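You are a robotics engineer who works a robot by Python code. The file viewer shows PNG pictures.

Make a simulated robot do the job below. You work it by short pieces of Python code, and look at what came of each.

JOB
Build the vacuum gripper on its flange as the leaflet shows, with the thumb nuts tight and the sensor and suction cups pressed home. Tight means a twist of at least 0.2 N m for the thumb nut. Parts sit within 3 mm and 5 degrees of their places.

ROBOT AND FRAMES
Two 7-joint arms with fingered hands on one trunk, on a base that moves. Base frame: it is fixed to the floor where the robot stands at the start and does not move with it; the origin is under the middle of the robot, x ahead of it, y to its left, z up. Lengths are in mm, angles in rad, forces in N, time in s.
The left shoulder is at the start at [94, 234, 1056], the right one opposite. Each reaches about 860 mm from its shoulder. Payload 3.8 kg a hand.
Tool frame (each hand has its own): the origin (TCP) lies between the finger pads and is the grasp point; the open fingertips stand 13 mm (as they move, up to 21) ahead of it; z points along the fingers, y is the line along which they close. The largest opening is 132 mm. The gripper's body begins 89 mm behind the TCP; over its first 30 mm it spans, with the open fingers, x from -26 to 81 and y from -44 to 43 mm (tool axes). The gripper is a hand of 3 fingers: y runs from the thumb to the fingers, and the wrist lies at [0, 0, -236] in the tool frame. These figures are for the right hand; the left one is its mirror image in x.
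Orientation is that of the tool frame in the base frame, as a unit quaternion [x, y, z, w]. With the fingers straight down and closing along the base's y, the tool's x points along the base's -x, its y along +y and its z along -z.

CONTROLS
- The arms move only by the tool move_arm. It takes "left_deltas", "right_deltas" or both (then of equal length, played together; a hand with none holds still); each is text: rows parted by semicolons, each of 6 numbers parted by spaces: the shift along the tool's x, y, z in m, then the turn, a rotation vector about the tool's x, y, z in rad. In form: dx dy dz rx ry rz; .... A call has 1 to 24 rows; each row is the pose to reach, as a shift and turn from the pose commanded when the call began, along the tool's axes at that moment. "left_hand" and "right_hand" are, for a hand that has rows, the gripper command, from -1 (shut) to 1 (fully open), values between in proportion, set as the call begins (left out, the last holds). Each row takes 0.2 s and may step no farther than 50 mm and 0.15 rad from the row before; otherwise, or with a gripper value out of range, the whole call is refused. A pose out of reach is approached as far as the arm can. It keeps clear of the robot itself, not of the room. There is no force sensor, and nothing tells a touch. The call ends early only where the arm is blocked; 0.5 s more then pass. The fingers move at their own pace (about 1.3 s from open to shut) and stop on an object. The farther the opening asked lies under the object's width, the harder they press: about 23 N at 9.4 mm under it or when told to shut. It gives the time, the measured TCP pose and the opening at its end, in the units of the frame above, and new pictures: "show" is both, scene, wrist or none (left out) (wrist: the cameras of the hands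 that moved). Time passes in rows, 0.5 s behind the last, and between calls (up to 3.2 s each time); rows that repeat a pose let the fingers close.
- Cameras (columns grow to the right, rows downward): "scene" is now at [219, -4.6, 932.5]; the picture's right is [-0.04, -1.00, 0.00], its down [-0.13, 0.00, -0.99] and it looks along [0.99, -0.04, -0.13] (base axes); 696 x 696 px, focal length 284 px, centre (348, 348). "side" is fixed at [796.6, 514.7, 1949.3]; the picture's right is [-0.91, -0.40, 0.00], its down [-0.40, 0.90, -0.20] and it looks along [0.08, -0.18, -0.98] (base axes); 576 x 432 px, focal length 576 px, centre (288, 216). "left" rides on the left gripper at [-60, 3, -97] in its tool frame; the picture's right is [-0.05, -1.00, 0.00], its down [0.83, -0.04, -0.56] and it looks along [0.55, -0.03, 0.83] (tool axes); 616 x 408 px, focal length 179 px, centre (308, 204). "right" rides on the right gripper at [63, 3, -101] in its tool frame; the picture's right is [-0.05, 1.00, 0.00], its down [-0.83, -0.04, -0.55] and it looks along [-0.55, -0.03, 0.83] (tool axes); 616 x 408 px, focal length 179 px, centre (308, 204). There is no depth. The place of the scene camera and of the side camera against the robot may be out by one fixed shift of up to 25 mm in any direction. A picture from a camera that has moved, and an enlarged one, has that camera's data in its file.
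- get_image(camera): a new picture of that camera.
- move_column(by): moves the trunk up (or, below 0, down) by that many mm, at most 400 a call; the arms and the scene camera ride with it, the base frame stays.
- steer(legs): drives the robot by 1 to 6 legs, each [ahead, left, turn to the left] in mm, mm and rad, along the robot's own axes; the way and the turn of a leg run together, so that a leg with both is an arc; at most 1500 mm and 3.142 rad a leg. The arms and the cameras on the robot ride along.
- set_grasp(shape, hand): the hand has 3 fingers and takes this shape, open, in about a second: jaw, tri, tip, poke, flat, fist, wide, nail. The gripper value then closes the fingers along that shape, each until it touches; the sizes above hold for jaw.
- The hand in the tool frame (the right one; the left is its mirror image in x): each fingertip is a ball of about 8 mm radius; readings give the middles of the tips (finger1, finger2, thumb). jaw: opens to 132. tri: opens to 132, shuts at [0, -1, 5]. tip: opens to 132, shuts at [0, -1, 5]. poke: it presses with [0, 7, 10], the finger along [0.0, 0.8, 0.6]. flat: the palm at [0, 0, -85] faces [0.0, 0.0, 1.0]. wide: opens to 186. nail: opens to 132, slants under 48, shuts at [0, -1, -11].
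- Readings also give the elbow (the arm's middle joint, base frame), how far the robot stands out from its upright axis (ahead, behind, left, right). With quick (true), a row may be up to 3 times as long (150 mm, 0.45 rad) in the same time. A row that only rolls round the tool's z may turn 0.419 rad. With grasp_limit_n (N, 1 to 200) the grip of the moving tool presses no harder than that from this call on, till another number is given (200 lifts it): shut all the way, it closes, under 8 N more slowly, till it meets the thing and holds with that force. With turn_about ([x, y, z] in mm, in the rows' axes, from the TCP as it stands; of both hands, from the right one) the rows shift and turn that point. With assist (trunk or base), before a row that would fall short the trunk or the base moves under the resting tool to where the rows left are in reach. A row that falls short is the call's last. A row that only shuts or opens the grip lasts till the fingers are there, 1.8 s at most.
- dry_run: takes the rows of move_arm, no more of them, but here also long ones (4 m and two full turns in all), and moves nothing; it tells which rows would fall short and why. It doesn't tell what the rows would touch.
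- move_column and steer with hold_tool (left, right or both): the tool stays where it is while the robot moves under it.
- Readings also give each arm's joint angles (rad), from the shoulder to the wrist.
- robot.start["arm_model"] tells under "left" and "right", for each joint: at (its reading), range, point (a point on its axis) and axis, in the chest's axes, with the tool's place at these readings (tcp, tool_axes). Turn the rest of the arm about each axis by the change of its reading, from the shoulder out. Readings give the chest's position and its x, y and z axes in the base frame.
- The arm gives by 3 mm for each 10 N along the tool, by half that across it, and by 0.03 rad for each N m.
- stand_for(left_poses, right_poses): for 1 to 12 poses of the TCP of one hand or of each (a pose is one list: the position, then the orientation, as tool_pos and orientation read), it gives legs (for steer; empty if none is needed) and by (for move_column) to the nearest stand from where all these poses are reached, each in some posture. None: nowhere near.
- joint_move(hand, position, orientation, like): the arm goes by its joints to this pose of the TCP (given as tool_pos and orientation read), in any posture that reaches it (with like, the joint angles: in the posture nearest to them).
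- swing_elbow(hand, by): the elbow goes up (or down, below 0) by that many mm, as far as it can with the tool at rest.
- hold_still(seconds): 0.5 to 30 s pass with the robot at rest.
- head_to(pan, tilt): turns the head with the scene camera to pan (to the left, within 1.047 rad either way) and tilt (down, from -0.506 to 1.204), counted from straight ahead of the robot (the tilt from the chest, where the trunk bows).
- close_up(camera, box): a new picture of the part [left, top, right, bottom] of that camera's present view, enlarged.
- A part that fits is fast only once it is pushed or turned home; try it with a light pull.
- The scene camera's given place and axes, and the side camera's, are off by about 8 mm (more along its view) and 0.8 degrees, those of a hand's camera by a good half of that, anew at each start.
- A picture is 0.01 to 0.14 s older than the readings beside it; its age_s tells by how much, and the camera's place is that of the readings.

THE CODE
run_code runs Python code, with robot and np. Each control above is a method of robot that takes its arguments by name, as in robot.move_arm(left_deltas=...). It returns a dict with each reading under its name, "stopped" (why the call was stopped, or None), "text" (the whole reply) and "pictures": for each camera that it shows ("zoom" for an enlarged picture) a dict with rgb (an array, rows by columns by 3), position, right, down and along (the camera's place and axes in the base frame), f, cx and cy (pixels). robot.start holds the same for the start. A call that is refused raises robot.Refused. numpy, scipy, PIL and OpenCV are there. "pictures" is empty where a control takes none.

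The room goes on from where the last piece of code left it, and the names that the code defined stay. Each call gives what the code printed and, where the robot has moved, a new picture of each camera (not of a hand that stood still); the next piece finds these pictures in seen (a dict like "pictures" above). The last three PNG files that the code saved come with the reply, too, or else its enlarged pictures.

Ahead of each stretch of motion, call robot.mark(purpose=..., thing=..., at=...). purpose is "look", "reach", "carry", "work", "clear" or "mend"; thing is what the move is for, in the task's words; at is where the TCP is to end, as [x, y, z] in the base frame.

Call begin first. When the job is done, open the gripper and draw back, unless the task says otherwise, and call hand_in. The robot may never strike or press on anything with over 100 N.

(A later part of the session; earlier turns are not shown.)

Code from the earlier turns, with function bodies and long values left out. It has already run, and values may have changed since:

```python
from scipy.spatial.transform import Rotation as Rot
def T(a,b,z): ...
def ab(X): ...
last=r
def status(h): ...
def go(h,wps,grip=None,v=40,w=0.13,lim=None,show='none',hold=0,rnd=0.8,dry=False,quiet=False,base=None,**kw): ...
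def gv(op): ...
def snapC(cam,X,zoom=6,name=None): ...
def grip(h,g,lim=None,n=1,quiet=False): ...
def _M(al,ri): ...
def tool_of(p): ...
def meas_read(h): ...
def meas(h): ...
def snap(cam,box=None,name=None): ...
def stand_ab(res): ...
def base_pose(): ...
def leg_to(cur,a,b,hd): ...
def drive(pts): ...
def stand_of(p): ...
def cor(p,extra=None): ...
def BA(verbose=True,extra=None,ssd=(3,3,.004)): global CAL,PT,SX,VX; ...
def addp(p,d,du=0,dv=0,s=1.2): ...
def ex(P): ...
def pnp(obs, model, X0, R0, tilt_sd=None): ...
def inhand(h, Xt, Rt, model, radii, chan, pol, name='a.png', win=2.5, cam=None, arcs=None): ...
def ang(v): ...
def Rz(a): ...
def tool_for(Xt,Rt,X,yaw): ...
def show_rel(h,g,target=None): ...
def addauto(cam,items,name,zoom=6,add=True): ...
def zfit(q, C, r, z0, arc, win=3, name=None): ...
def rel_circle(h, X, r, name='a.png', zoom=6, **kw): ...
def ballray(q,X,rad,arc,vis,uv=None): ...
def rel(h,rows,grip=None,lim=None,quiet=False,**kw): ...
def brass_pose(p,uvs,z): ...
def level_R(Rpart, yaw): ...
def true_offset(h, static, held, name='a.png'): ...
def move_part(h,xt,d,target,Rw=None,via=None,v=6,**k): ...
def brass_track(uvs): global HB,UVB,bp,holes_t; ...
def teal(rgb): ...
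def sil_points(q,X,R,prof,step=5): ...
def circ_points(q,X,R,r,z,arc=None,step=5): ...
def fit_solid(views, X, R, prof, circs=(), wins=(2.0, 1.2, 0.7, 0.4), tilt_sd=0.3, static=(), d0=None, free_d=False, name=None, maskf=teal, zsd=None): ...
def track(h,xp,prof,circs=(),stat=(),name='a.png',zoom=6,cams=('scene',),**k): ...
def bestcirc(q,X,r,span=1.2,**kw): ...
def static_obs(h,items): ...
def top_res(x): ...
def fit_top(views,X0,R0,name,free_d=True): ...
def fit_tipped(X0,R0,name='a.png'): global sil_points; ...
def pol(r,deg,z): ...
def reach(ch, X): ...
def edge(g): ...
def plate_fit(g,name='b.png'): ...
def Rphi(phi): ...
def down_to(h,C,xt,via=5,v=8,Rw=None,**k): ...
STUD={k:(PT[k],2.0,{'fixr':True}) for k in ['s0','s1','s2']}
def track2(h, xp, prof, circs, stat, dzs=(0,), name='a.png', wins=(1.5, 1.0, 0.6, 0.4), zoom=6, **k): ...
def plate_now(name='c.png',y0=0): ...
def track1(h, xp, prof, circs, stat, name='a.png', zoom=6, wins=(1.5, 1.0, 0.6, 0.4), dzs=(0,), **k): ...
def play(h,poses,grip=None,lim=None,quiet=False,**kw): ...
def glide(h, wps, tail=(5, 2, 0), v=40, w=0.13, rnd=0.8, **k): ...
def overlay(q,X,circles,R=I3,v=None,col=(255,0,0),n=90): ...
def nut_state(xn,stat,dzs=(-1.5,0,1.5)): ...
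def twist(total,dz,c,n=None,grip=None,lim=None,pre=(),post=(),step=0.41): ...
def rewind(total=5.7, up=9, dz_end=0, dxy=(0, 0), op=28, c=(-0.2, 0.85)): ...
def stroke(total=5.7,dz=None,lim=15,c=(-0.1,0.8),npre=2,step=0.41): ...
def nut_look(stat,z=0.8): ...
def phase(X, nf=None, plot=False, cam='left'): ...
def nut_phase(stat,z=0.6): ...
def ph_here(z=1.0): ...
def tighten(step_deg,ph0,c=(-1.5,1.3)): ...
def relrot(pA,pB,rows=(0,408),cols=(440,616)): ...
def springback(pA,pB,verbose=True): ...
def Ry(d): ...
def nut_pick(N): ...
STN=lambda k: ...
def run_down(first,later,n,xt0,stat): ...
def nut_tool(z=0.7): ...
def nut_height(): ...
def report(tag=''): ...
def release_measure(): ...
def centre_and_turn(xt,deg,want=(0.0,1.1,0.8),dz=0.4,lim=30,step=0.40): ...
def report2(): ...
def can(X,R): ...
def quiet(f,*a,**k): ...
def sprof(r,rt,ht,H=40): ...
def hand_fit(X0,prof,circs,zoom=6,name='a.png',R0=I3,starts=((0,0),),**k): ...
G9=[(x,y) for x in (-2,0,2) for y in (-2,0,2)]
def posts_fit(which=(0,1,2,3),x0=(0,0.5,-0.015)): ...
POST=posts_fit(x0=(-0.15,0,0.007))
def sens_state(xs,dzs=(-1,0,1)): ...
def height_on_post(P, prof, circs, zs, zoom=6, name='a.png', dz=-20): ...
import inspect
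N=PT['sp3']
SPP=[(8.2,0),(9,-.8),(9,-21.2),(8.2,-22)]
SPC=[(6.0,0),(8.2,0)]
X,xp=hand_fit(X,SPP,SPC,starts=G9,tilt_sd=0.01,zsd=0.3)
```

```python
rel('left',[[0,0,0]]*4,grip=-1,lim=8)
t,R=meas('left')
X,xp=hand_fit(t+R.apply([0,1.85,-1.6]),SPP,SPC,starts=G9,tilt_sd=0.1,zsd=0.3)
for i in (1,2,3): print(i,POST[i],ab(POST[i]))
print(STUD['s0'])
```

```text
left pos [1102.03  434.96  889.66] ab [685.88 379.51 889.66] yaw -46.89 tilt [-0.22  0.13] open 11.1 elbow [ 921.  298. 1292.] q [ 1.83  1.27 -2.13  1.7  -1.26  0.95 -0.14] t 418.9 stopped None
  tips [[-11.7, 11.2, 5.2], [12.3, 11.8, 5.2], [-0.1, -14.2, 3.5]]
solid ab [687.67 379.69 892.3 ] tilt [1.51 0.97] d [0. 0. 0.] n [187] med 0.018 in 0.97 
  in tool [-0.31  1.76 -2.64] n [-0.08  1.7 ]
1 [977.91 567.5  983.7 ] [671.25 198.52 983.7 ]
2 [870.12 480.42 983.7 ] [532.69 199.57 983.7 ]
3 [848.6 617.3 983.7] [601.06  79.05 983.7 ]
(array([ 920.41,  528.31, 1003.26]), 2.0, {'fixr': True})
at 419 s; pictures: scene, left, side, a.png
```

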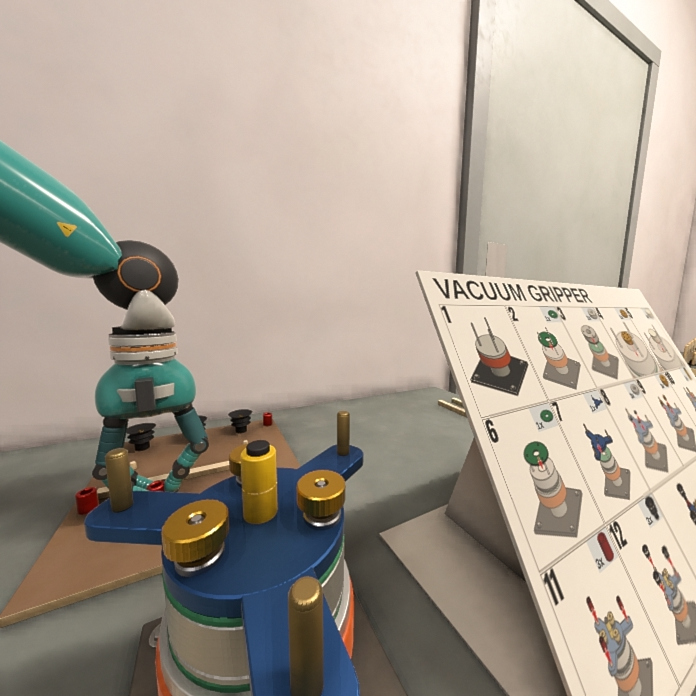

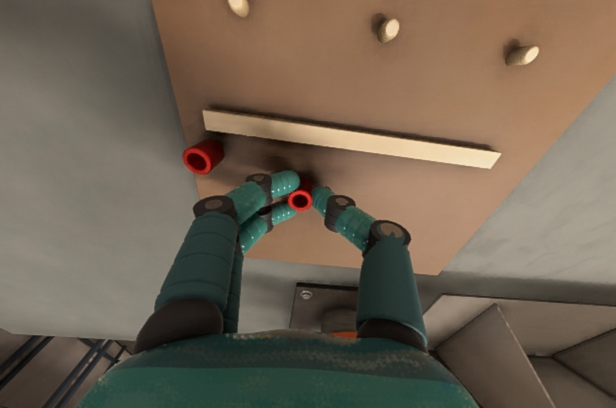

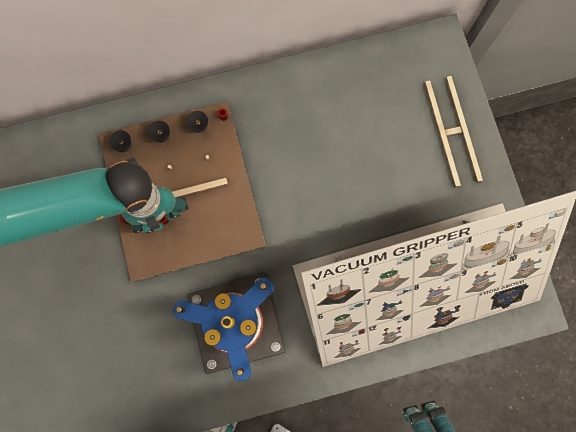

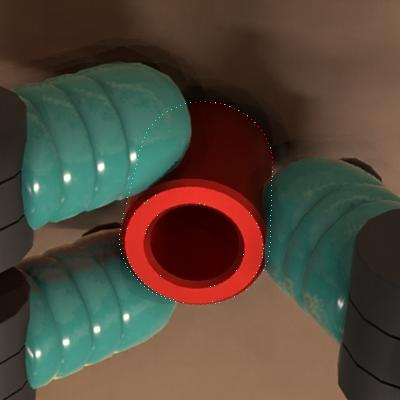

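```python
P=POST[2]; Rw=Rphi(-12)
xt=np.array([-0.3,1.8,-2.2])
tp=np.r_[P[:2],1016.7+6+22]-Rw.apply(xt)
print(ab(tp), ab(seen['scene']['position']))
robot.mark(purpose='carry',thing='spacer',at=[float(v) for v in np.r_[tp[:2],1004]])
t,R=meas('left')
wps=[(t+[0,0,35],R),(T(610,300,1035),Rphi(-10)),(T(545,222,1046),Rw),(tp,Rw)]
go('left',wps,dry=True)
```

```text
[ 530.87  199.65 1042.5 ] [ 612.1     2.99 1103.4 ]
9 every row is in reach
left fingertips at the last pose, as now bent (base frame): [[885.0, 480.0, 1037.0], [867.0, 496.0, 1037.0], [860.0, 468.0, 1039.0]]
at 419 s; pictures: scene, side
```

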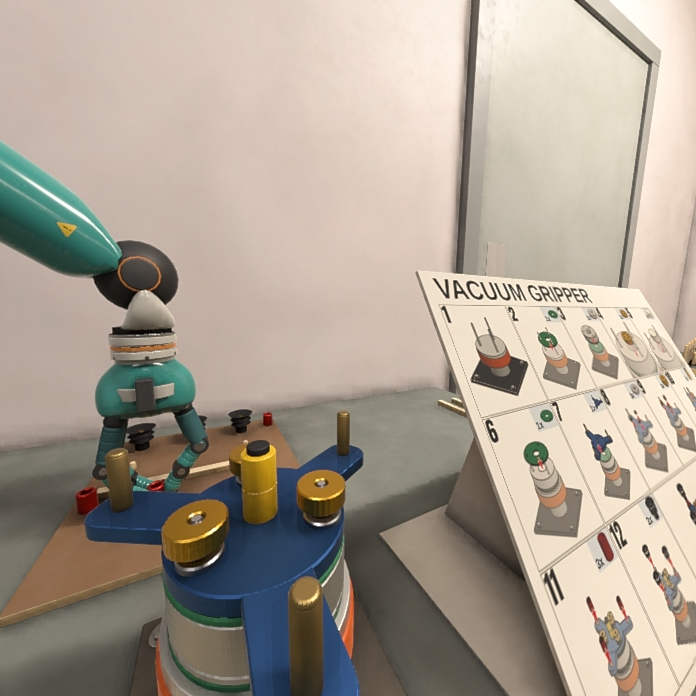

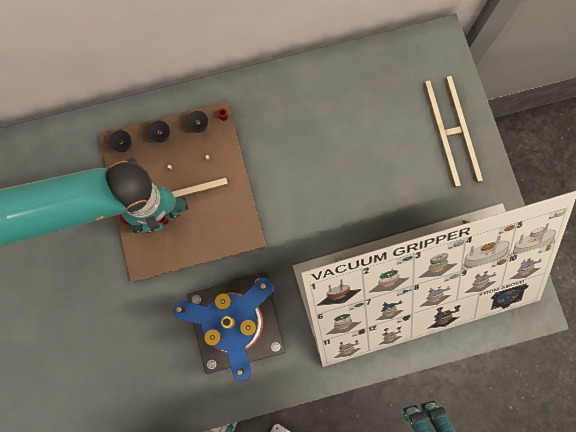

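```python
Rw=Rphi(-7); tp=np.r_[P[:2],1016.7+6+22]-Rw.apply(xt)
wps=[(t+[0,0,35],R),(T(615,300,1030),Rphi(-7)),(T(555,225,1045),Rw),(tp+[0,0,1],Rw),(tp,Rw)]
go('left',wps,v=35,hold=1)
X,Rp,d,xp=track2('left',xp,SPP,SPC,[STUD['s0'],STUD['s1']],dzs=(0,1,-1),tilt_sd=0.1)
bot=X+Rp.apply([0,0,-22]); print('bottom rel post',ab(bot)-ab(P), 'tilt',np.degrees(Rp.apply([0,0,1])[:2]),'d',d)
```

```text
left pos [ 867.32  478.56 1042.04] ab [ 529.34  199.29 1042.04] yaw -44.62 tilt [ 0.27 -0.21] open 11.0 elbow [ 807.  248. 1379.] q [ 2.18  0.92 -1.92  1.8  -1.05  1.18  0.39] t 422.1 stopped None
  err [-1.33 -0.79 -0.46] [-0.21 -0.27 -0.12]
  static [ 0.04 -0.39] 0.05
static fail 0.12308314877467319
   0 solid ab [ 531.    199.28 1043.88] tilt [1.16 1.56] d [ 0.   -0.05 -0.51] n [179, 135] med 0.021 in 0.97
   1 solid ab [ 531.    199.27 1043.88] tilt [1.15 1.56] d [-0.   -0.05 -0.52] n [179, 135] med 0.024 in 0.97
   -1 solid ab [ 530.31  200.58 1046.28] tilt [1.13 1.25] d [ 0.   -1.22  1.24] n [179, 73] med 0.025 in 0.86
best 0 in tool [-0.16  1.69 -2.35]
bottom rel post [-2.41 -0.1  38.19] tilt [1.16 1.56] d [ 0.   -0.05 -0.51]
at 422 s; pictures: scene, left, side, a.png
```

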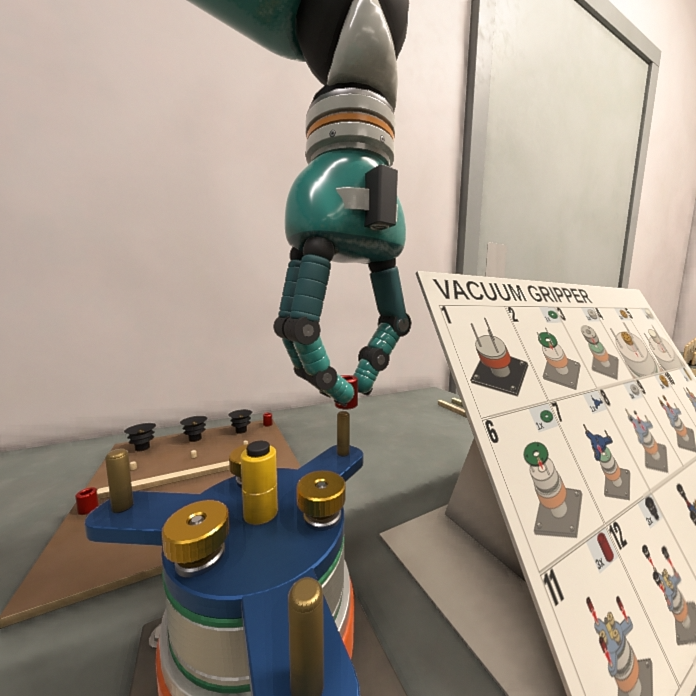

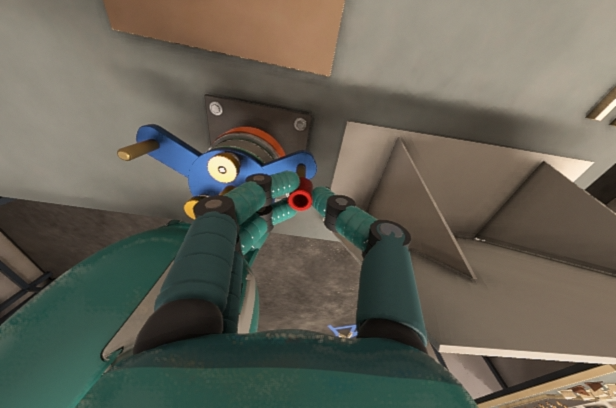

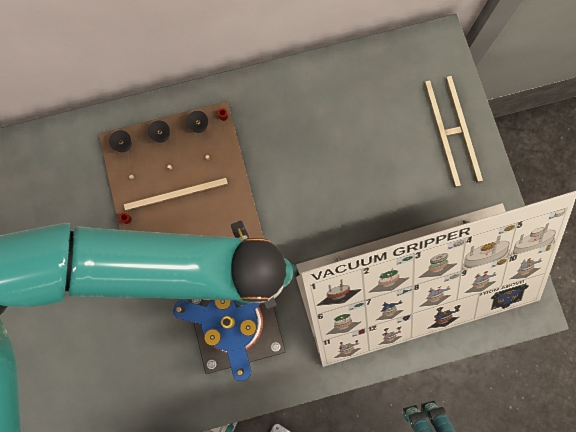

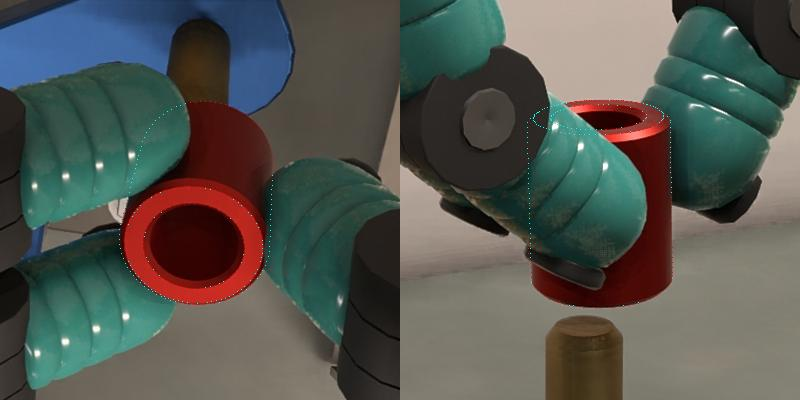

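```python
def lev(xp):
    t,R=meas('left');n=(R*xp[1]).apply([0,0,1]);ax=np.cross(n,[0,0,1]);s=np.linalg.norm(ax)
    return Rot.from_rotvec(ax/s*np.arcsin(s))*R if s>1e-9 else R
def rep(X,Rp,H,P):
    bot=X+Rp.apply([0,0,-H]); print('bottom rel post',(ab(bot)-ab(P))[:2],'z %.2f'%bot[2],'top rel',(ab(X)-ab(P))[:2],'tilt',np.degrees(Rp.apply([0,0,1])[:2]))
Rw=lev(xp)
move_part('left',xp[0],d,np.r_[P[:2],1016.7+1.5+22],Rw=Rw,v=4,hold=1)
X,Rp,d,xp=track2('left',xp,SPP,SPC,[STUD['s0']],dzs=(0,),tilt_sd=0.1); rep(X,Rp,22,P)
```

```text
left pos [ 868.96  480.51 1038.62] ab [ 531.83  198.77 1038.62] yaw -44.67 tilt [1.63 1.04] open 11.0 elbow [ 801.  246. 1374.] q [ 2.17  0.9  -1.92  1.78 -1.04  1.21  0.38] t 422.8 stopped None
  err [0.08 1.07 0.31] [-0.32 -0.19 -0.06]
  static [ 0.35 -0.87] 0.05
   0 solid ab [ 533.44  199.31 1040.47] tilt [-0.12  0.37] d [ 0.34 -0.46 -0.58] n [177, 136] med 0.022 in 0.97
best 0 in tool [-0.18  1.7  -2.37]
bottom rel post [ 0.7  -0.12] z 1018.47 top rel [ 0.75 -0.26] tilt [-0.12  0.37]
at 423 s; pictures: scene, left, side, a.png
```

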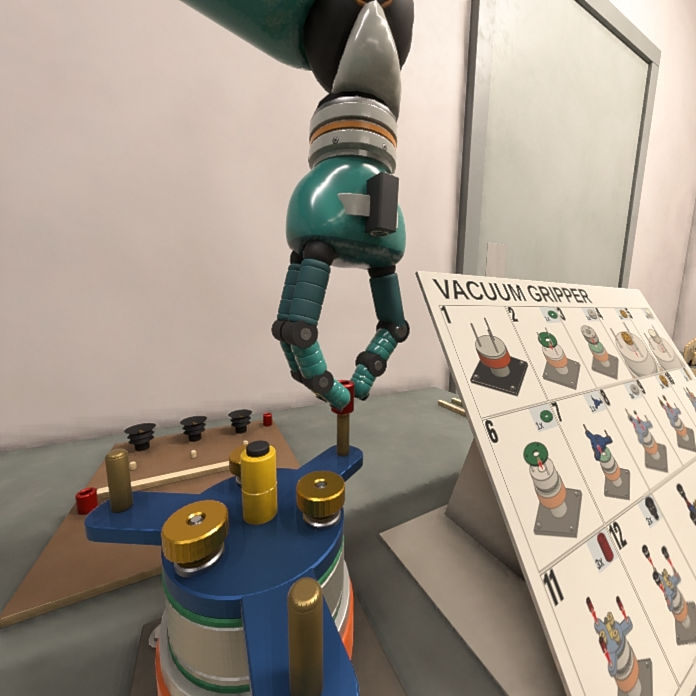

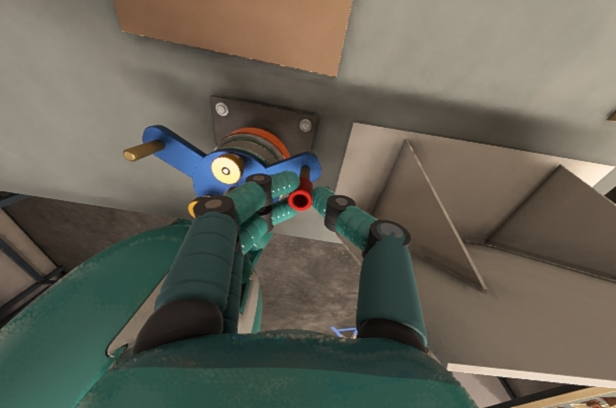

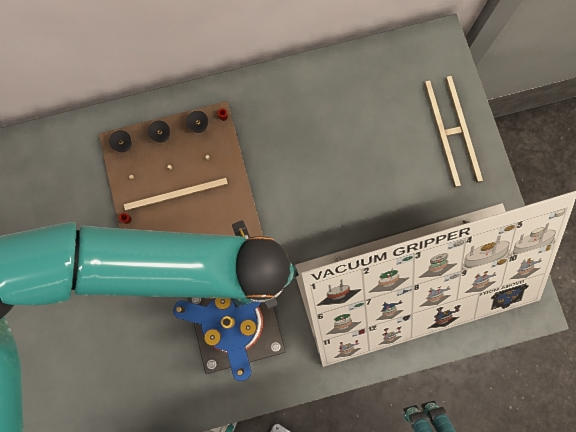

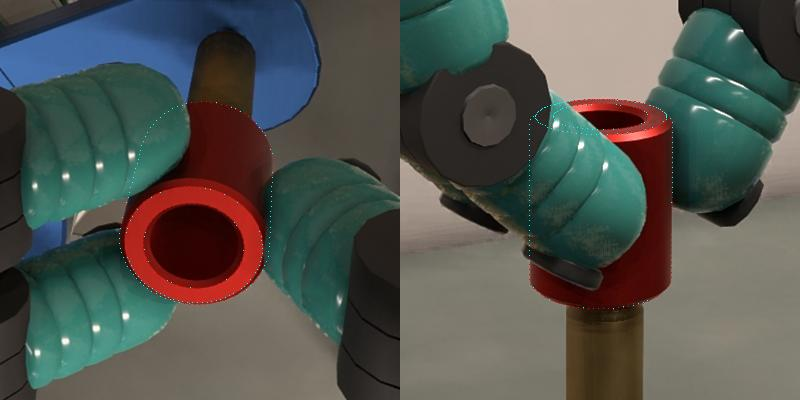

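```python
t,R=meas('left'); e=np.r_[(P-X)[:2],0]*0.8
go('left',[(t+e+[0,0,-1.5],R),(t+e+[0,0,-11],R)],v=3,rnd=0)
X,Rp,d,xp=track2('left',xp,SPP,SPC,[STUD['s0']],dzs=(0,),tilt_sd=0.1); rep(X,Rp,22,P)
```

```text
left pos [ 869.84  479.55 1027.59] ab [ 531.93  200.08 1027.59] yaw -44.56 tilt [1.43 0.94] open 6.3 elbow [ 801.  246. 1374.] q [ 2.18  0.9  -1.95  1.79 -1.04  1.18  0.38] t 424.3 stopped None
  err [ 1.22 -0.43 -0.03] [-0.11  0.19  0.11]
  static [0.61 0.14] 0.03
   0 solid ab [ 533.66  201.56 1030.61] tilt [ 6.09 -3.58] d [ 0.6  -0.35  0.66] n [107, 105] med 0.110 in 0.55
best 0 in tool [-1.02  1.44 -2.31]
bottom rel post [ 0.   -0.54] z 1008.78 top rel [0.97 1.99] tilt [ 6.09 -3.58]
at 424 s; pictures: scene, left, side, a.png
```

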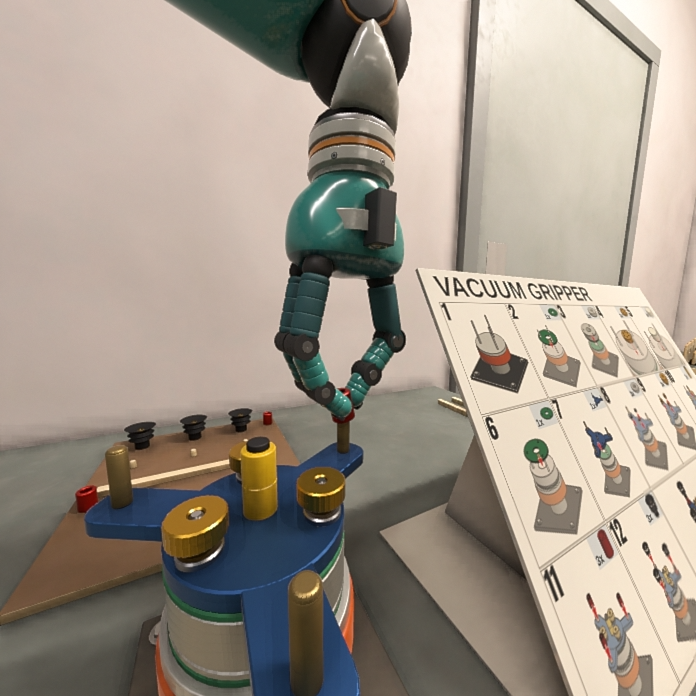

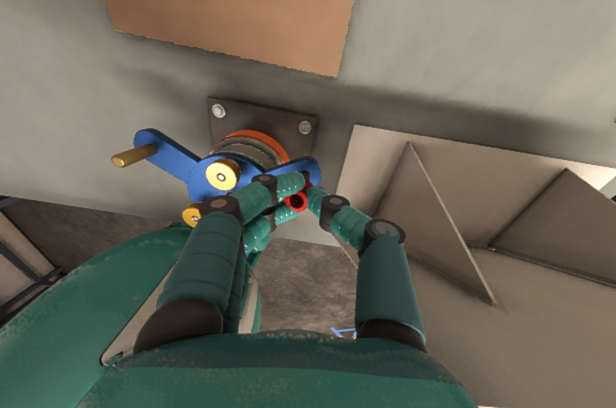

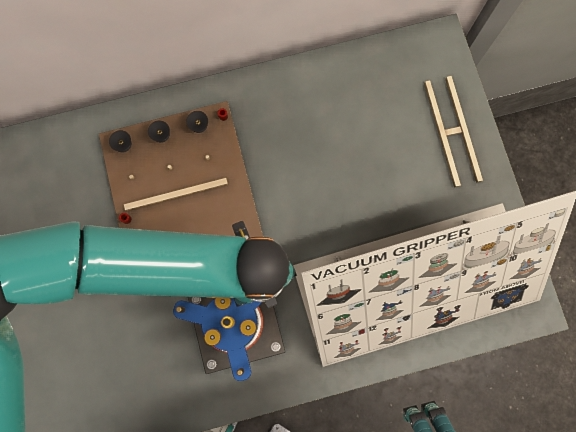

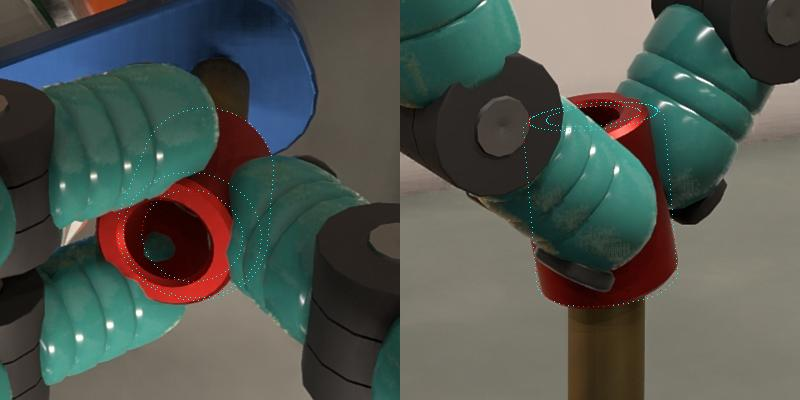

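```python
print(last['text'][:1500])
a=snapC('scene',np.r_[P[:2],1015],5,name='a.png'); b=snapC('left',np.r_[P[:2],1025],5,name='b.png')
print(ab(a['position']))
```

```text
clock: 424.3
left_tool_pos: [871.2, 478.8, 1028.7]
left_orientation: [0.38, 0.925, 0.013, 0.008]
left_opening: 6.3
left_shape: jaw
left_fingertips: [[-12.6, 7.2, 4.0], [12.1, 10.0, 4.7], [0.4, -8.2, 1.8]]
left_joint angles: [2.18, 0.901, -1.95, 1.791, -1.038, 1.176, 0.377]
left_elbow: [1108.8, 610.7, 1373.8]
right_tool_pos: [577.5, 600.9, 1192.4]
right_orientation: [0.946, 0.324, 0.002, 0.004]
right_opening: 98.8
right_shape: jaw
right_fingertips: [[11.9, 58.4, 5.2], [-12.4, 58.0, 5.1], [0.3, -58.6, 3.8]]
right_joint angles: [2.086, 1.314, -1.293, 2.007, 2.183, -1.731, 0.463]
right_elbow: [325.0, 748.7, 1360.5]
left joints allow a turn about the tool's z of: [3.491, -2.967]
trunk travel left (down, up): [-483.0, -1.0]
robot x, y, heading: [792.6, 912.9, -1.656]
stands out: [492.0, 280.0, 414.0, 516.0]
chest position: [794.1, 935.5, 1183.6]
chest axes: [[-0.0852, -0.9895, -0.1169], [0.9963, -0.0858, 0.0001], [-0.0101, -0.1165, 0.9931]]
head pan, tilt: [0.298, 0.131]
[ 612.15    2.77 1101.4 ]
at 424 s; pictures: a.png, b.png
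```

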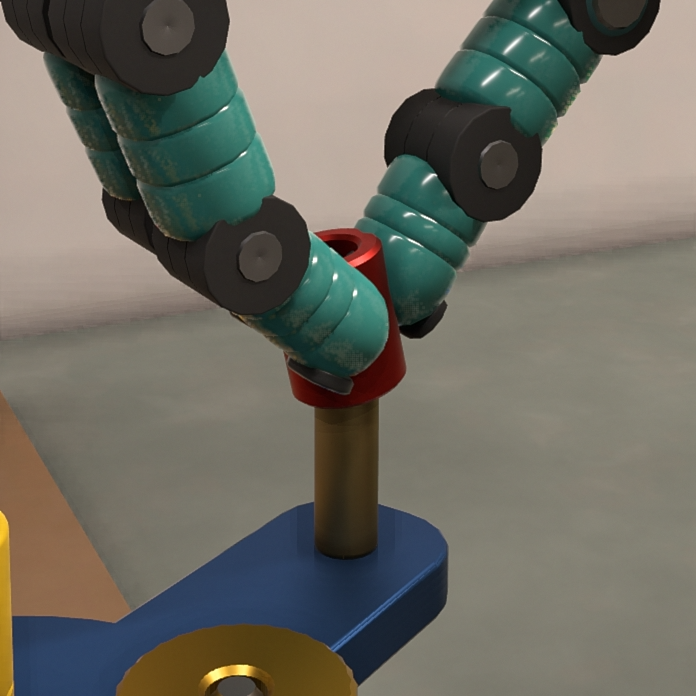

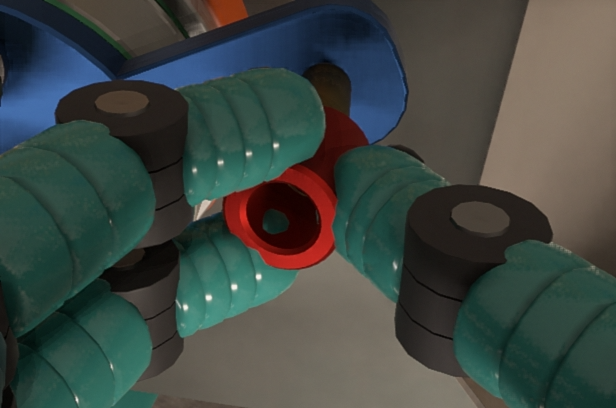

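```python
robot.mark(purpose='mend',thing='spacer',at=[float(v) for v in meas('left')[0]])
rel('left',[[0,0,0]]*3,grip=gv(17))
a=snapC('scene',np.r_[P[:2],1010],5,name='a.png'); b=snapC('left',np.r_[P[:2],1015],5,name='b.png')
```

```text
left pos [ 870.33  476.94 1027.63] ab [ 530.69  202.43 1027.63] yaw -44.68 tilt [1.44 0.99] open 17.9 elbow [ 797.  250. 1375.] q [ 2.18  0.9  -1.95  1.79 -1.04  1.18  0.38] t 426.0 stopped None
  tips [[-11.9, 16.3, 4.2], [12.2, 15.7, 4.5], [0.9, -17.3, 3.9]]
at 426 s; pictures: scene, left, side, a.png, b.png
```

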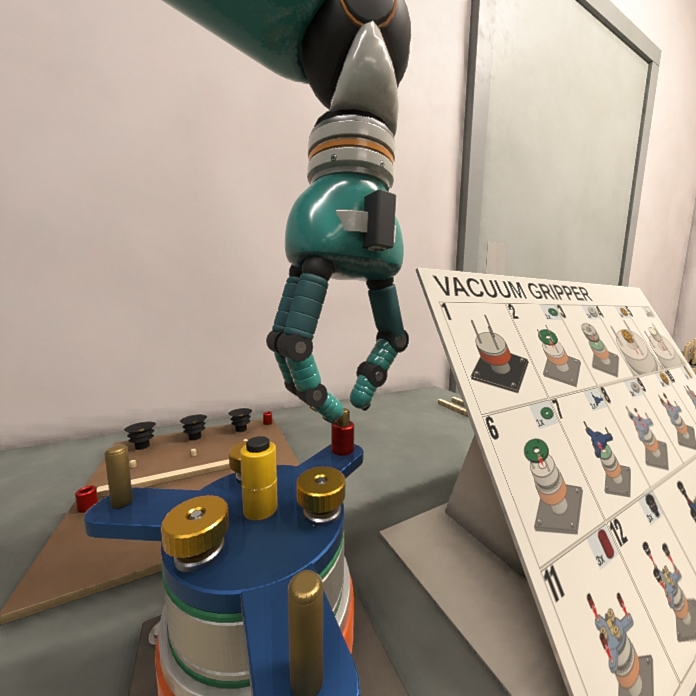

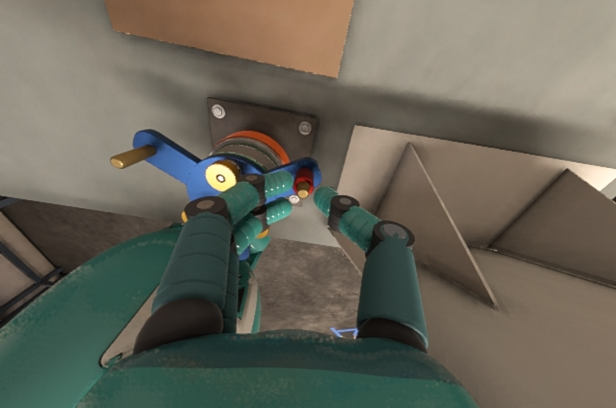

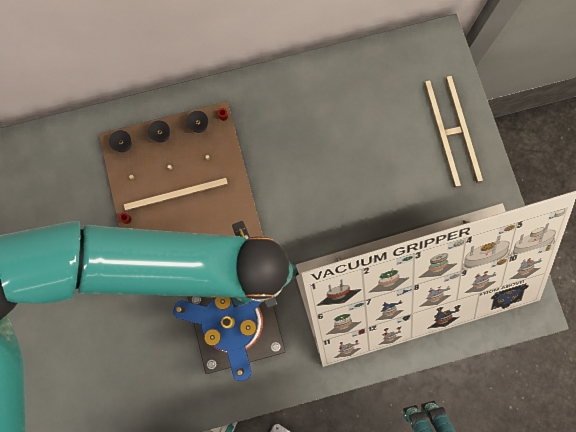

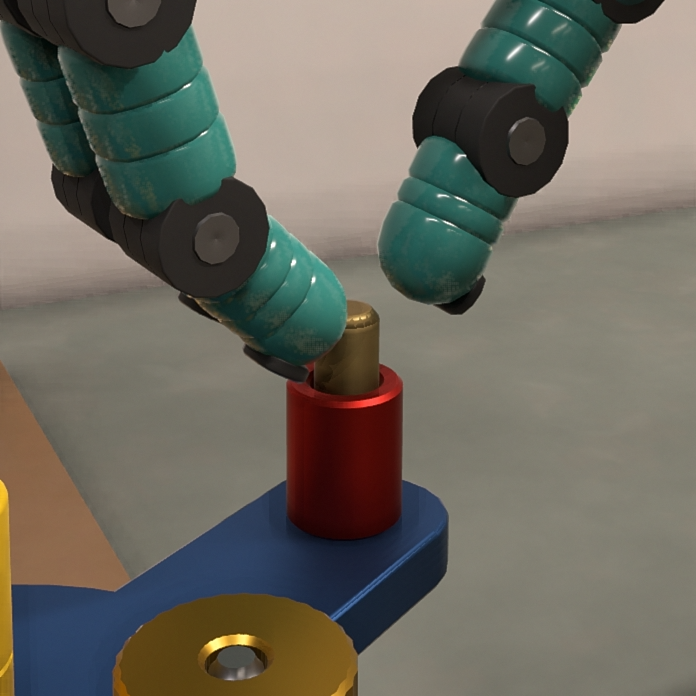

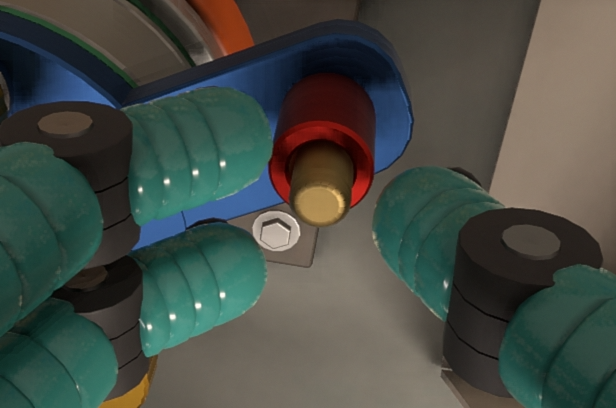

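```python
height_on_post(P,SPP,SPC,[1004.7,1005.7,1006.7],dz=-11,name='b.png')
t,R=meas('left'); N=PT['sp2']; print(ab(N))
robot.mark(purpose='clear',thing='spacer',at=[float(v) for v in T(560,240,1042)])
Rw=Rphi(-5); hov=np.r_[N[:2],905]-Rw.apply([0,1.85,0])
robot.mark(purpose='reach',thing='spacer',at=[float(v) for v in np.r_[hov[:2],889.5]])
glide('left',[(t+[0,0,14],R),(T(570,255,1040),Rw),(T(700,365,985),Rw),(hov,Rw)],tail=(4,0,0),v=40,grip=gv(29))
X,xp=hand_fit(np.r_[N[:2],891.2],SPP,SPC,starts=G9,tilt_sd=0.01,zsd=0.3)
```

```text
top z 1005.26 side 0.26 tilt [-0.19  0.53] score 202
[754.95 399.67 890.71]
left pos [1167.02  464.84  903.86] ab [755.35 396.59 903.86] yaw -46.32 tilt [-0.21  0.14] open 28.4 elbow [ 983.  287. 1296.] q [ 1.87  1.47 -2.18  1.77 -1.28  0.98 -0.26] t 429.4 stopped None
  err [-0.27  3.93 -1.14] [0.14 0.21 0.18]
solid ab [754.9  399.49 891.61] tilt [ 0.15 -0.35] d [0. 0. 0.] n [243] med 0.031 in 0.94 
  in tool [-2.91 -0.7  12.24] n [-0.11 -0.19]
at 429 s; pictures: scene, left, side, b.png, a.png
```

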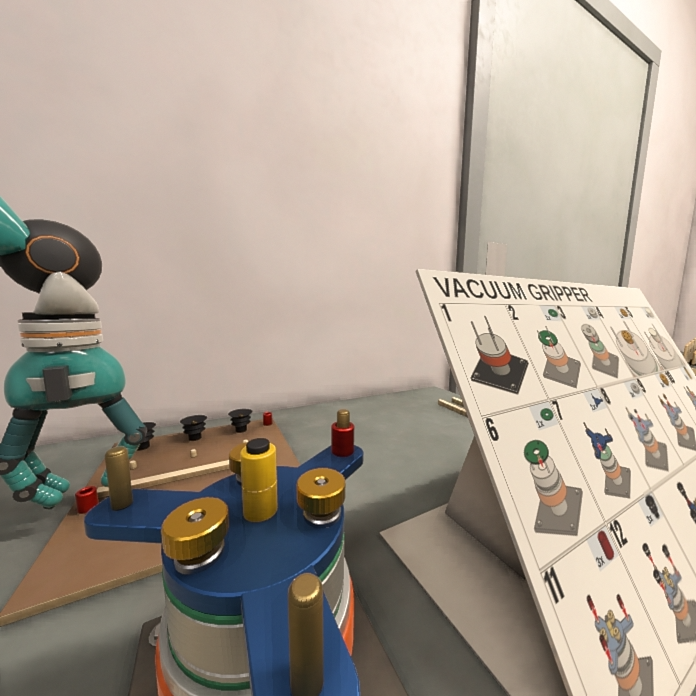

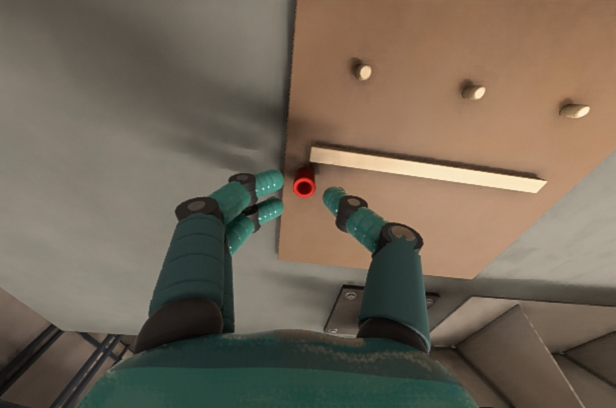

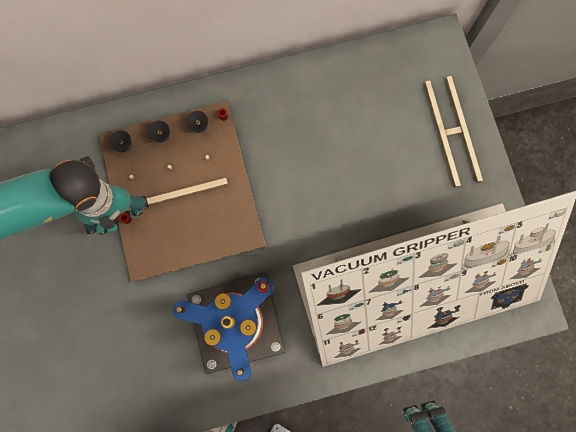

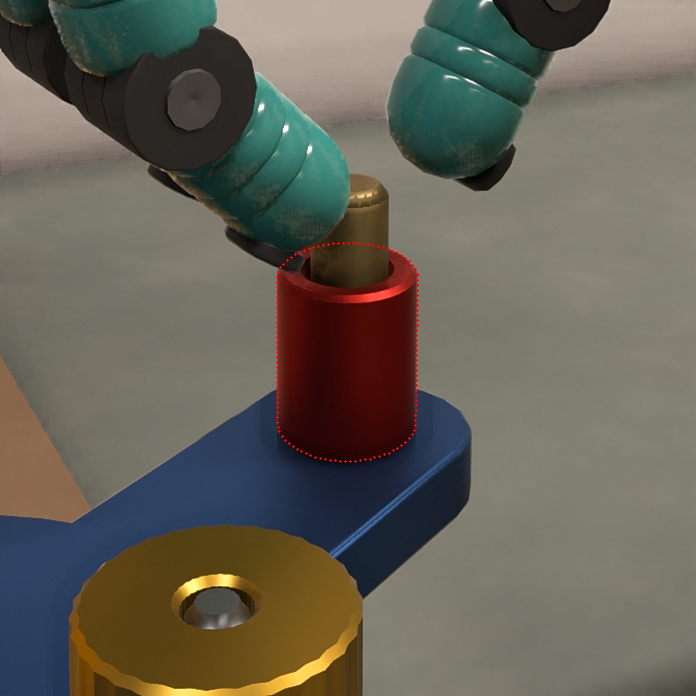

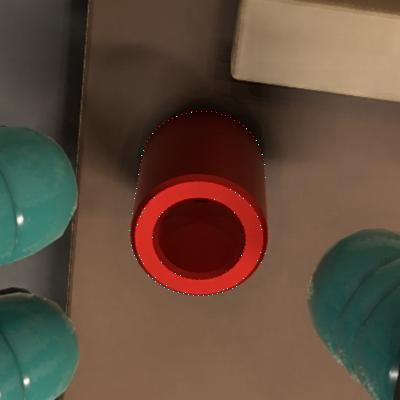

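```python
down_to('left',X,np.array([0,1.85,-2.0]),via=6,v=6,hold=1)
X,xp=hand_fit(X,SPP,SPC,starts=G9,tilt_sd=0.01,zsd=0.3)
```

```text
left pos [1166.48  461.61  889.77] ab [752.91 398.77 889.77] yaw -46.36 tilt [-0.19  0.16] open 28.4 elbow [ 976.  290. 1293.] q [ 1.84  1.44 -2.18  1.75 -1.28  0.95 -0.26] t 430.5 stopped None
  err [-0.66  0.6   0.16] [ 0.02 -0.01 -0.04]
solid ab [755.22 399.43 891.31] tilt [ 0.15 -0.33] d [0. 0. 0.] n [265] med 0.031 in 0.97 
  in tool [-0.86  2.24 -1.55] n [-0.09 -0.15]
at 431 s; pictures: scene, left, side, a.png
```

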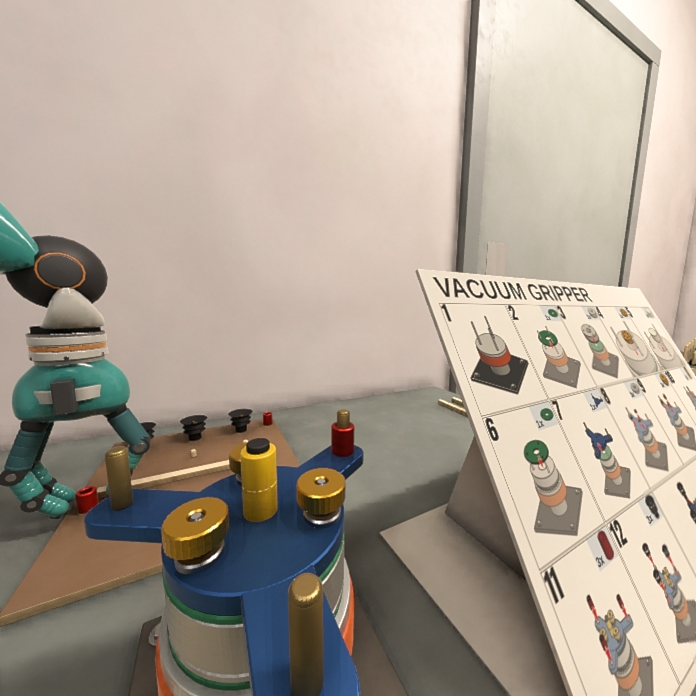

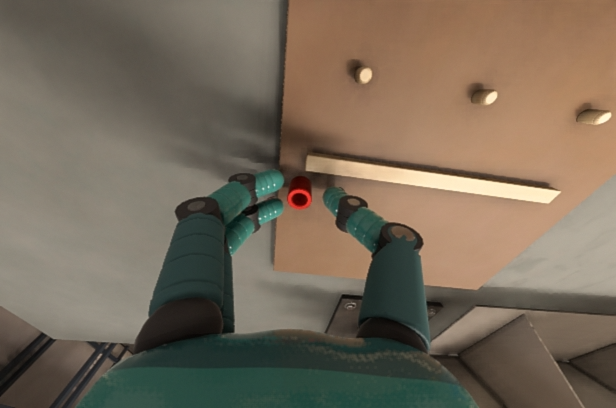

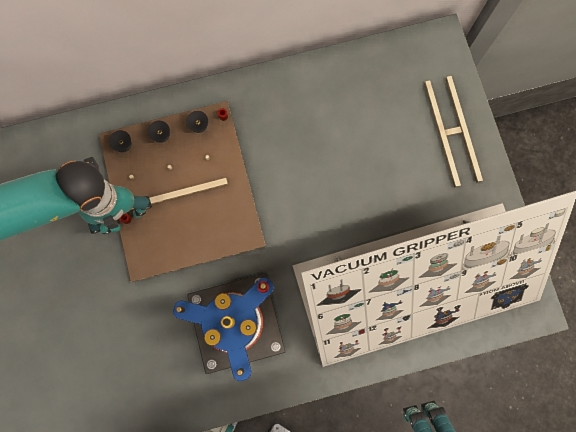

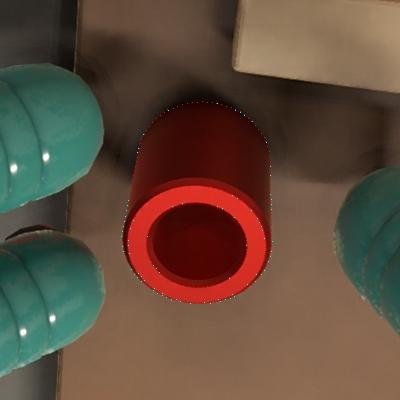

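```python
rel('left',[[0,0,0]]*4,grip=-1,lim=8)
t,R=meas('left')
X,xp=hand_fit(t+R.apply([0,1.8,-2.2]),SPP,SPC,starts=G9,tilt_sd=0.1,zsd=0.3,name='b.png')
op=last['left_opening']
if 9<op<13:
    P=POST[1]; Rw=level_R(xp[1],np.radians(-48.5)); xt=xp[0]
    tp=np.r_[P[:2],1016.7+6+22]-Rw.apply(xt)
    robot.mark(purpose='carry',thing='spacer',at=[float(v) for v in np.r_[tp[:2],1025]])
    go('left',[(t+[0,0,35],R),(T(712,300,1025),Rw),(T(678,222,1045),Rw),(tp+[0,0,1],Rw),(tp,Rw)],v=35,hold=2)
    X,Rp,d,xp=track2('left',xp,SPP,SPC,[STUD['s0']],dzs=(0,1,-1),tilt_sd=0.1); rep(X,Rp,22,P)
```

```text
left pos [1166.68  461.69  889.75] ab [753.12 398.84 889.75] yaw -46.34 tilt [-0.18  0.16] open 8.3 elbow [ 976.  290. 1293.] q [ 1.84  1.44 -2.18  1.75 -1.28  0.95 -0.26] t 432.2 stopped None
  tips [[-11.5, 11.7, 5.0], [11.9, 12.8, 4.6], [-0.4, -13.3, 3.6]]
solid ab [755.2  398.98 891.93] tilt [0.65 0.02] d [0. 0. 0.] n [190] med 0.021 in 0.96 
  in tool [-0.32  2.07 -2.18] n [-0.19  0.46]
at 432 s; pictures: scene, left, side, b.png
```

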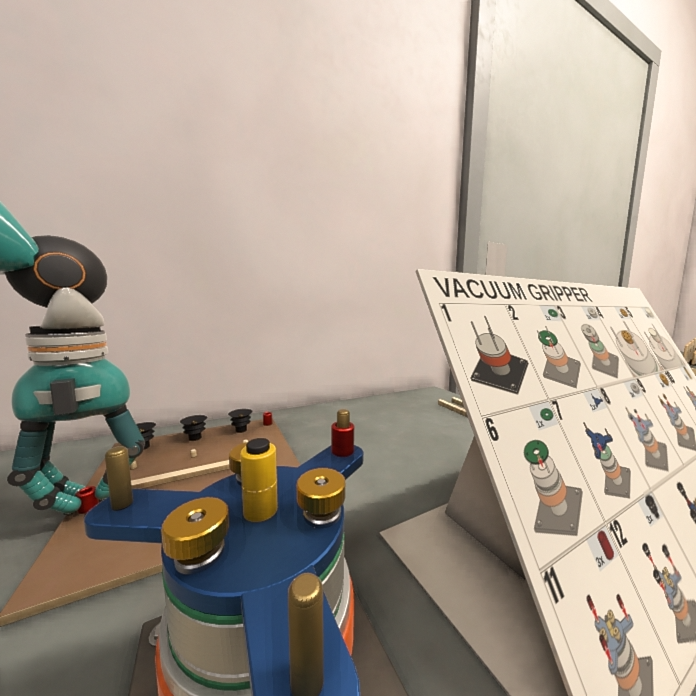

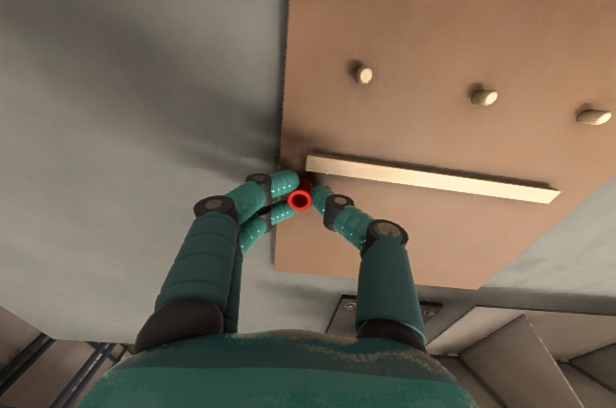

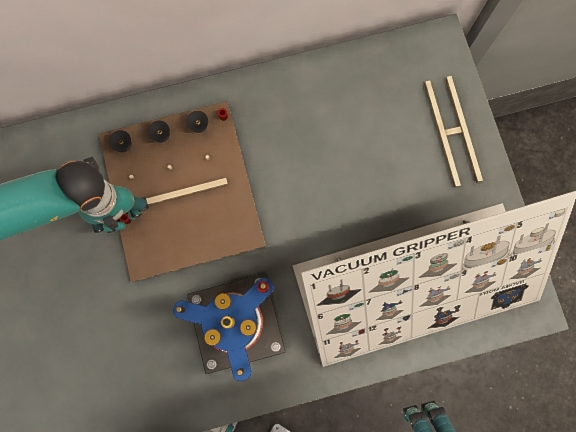

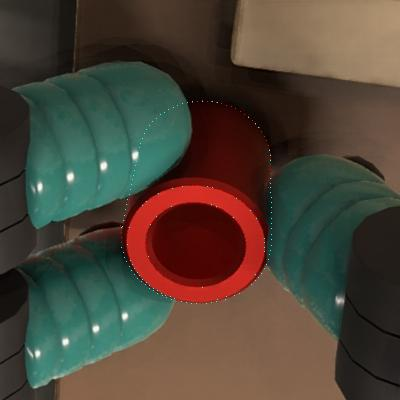

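```python
P=POST[1]; Rw=level_R(xp[1],np.radians(-48.5)); xt=xp[0]; print(Rw.as_quat(),R.as_quat())
assert (Rw*R.inv()).magnitude()<0.15
tp=np.r_[P[:2],1016.7+6+22]-Rw.apply(xt)
robot.mark(purpose='carry',thing='spacer',at=[float(v) for v in np.r_[tp[:2],1025]])
go('left',[(t+[0,0,35],R),(T(712,300,1025),Rw),(T(676,222,1045),Rw),(tp+[0,0,1],Rw),(tp,Rw)],v=35,hold=2)
X,Rp,d,xp=track2('left',xp,SPP,SPC,[STUD['s0']],dzs=(0,1,-1),tilt_sd=0.1); rep(X,Rp,22,P)
```

```text
[0.41 0.91 0.   0.  ] [ 0.39  0.92  0.   -0.  ]
left pos [ 975.38  564.59 1041.81] ab [ 667.46  199.23 1041.81] yaw -48.51 tilt [0.64 0.62] open 9.4 elbow [ 938.  261. 1379.] q [ 2.3   1.34 -2.01  2.25 -1.15  1.21  0.36] t 435.3 stopped None
  err [-0.78 -1.79 -0.7 ] [ 0.45 -0.17 -0.01]
  static [ 0.12 -0.4 ] 0.05
   0 solid ab [ 669.59  199.63 1044.01] tilt [1.49 0.39] d [ 0.33 -0.38  0.3 ] n [183, 241] med 0.027 in 0.97
   1 solid ab [ 669.2   198.78 1042.85] tilt [1.37 0.05] d [-0.6   0.21 -1.15] n [183, 223] med 0.057 in 0.70
   -1 solid ab [ 669.58  199.63 1044.01] tilt [1.5  0.39] d [ 0.33 -0.38  0.3 ] n [183, 241] med 0.027 in 0.98
best -1 in tool [-0.01  2.13 -1.87]
bottom rel post [-2.21  0.87] z 1022.02 top rel [-1.67  1.11] tilt [1.5  0.39]
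at 435 s; pictures: scene, left, side, a.png
```

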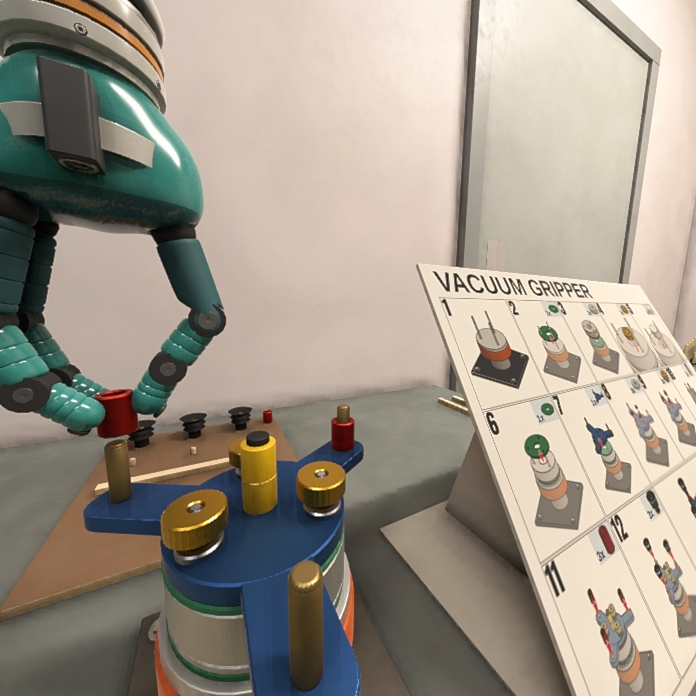

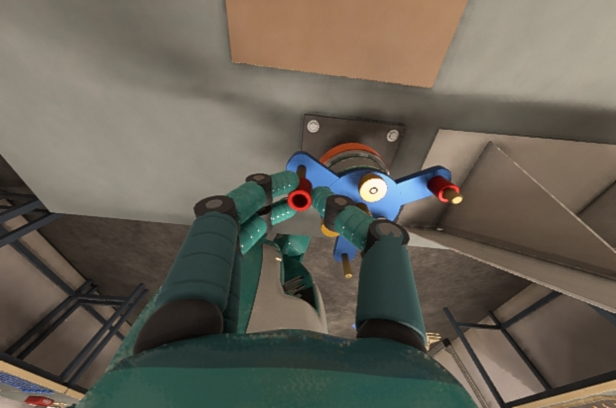

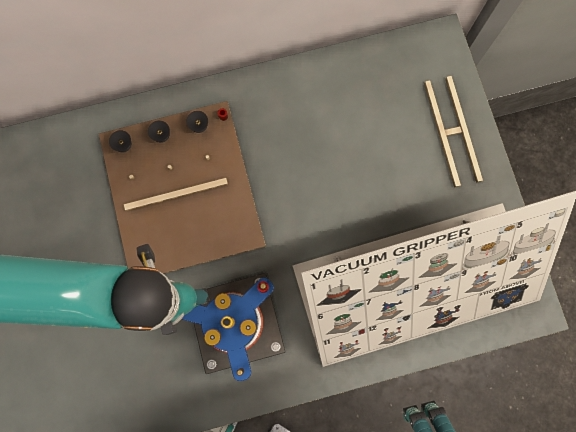

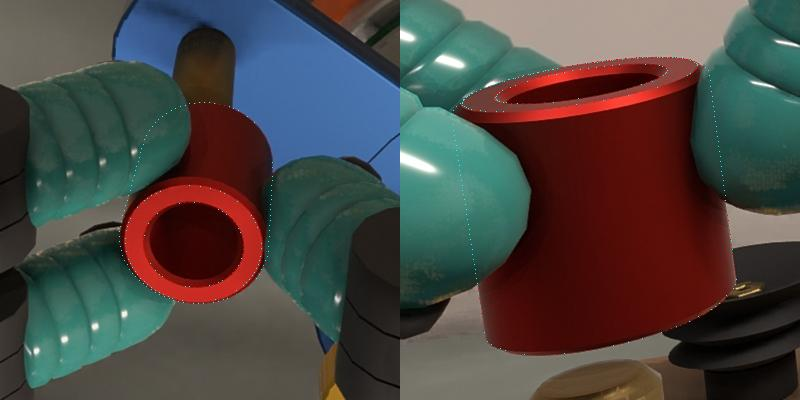

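```python
print(last['chest position'])
Rw=lev(xp)
move_part('left',xp[0],d,np.r_[P[:2],1016.7+1.5+22],Rw=Rw,v=3,hold=1)
X,Rp,d,xp=track2('left',xp,SPP,SPC,[STUD['s0']],dzs=(0,-1),tilt_sd=0.1); rep(X,Rp,22,P);print(last['chest position'])
```

```text
[793.6, 932.6, 1182.2]
left pos [ 977.37  565.7  1038.35] ab [ 669.71  199.6  1038.35] yaw -48.51 tilt [1.86 0.73] open 9.4 elbow [ 935.  258. 1379.] q [ 2.3   1.33 -2.02  2.25 -1.16  1.22  0.38] t 436.0 stopped None
  err [ 1.32 -0.81  0.41] [-0.27  0.28 -0.02]
  static [-0.58  0.35] 0.05
   0 solid ab [ 671.82  199.1  1040.9 ] tilt [0.19 0.24] d [-0.22  0.36  0.53] n [185, 248] med 0.024 in 0.97
   -1 solid ab [ 671.82  199.1  1040.9 ] tilt [0.19 0.22] d [-0.22  0.36  0.52] n [185, 248] med 0.024 in 0.96
best 0 in tool [-0.05  2.12 -1.95]
bottom rel post [0.45 0.61] z 1018.90 top rel [0.57 0.58] tilt [0.19 0.24]
[793.4, 932.5, 1182.2]
at 436 s; pictures: scene, left, side, a.png
```

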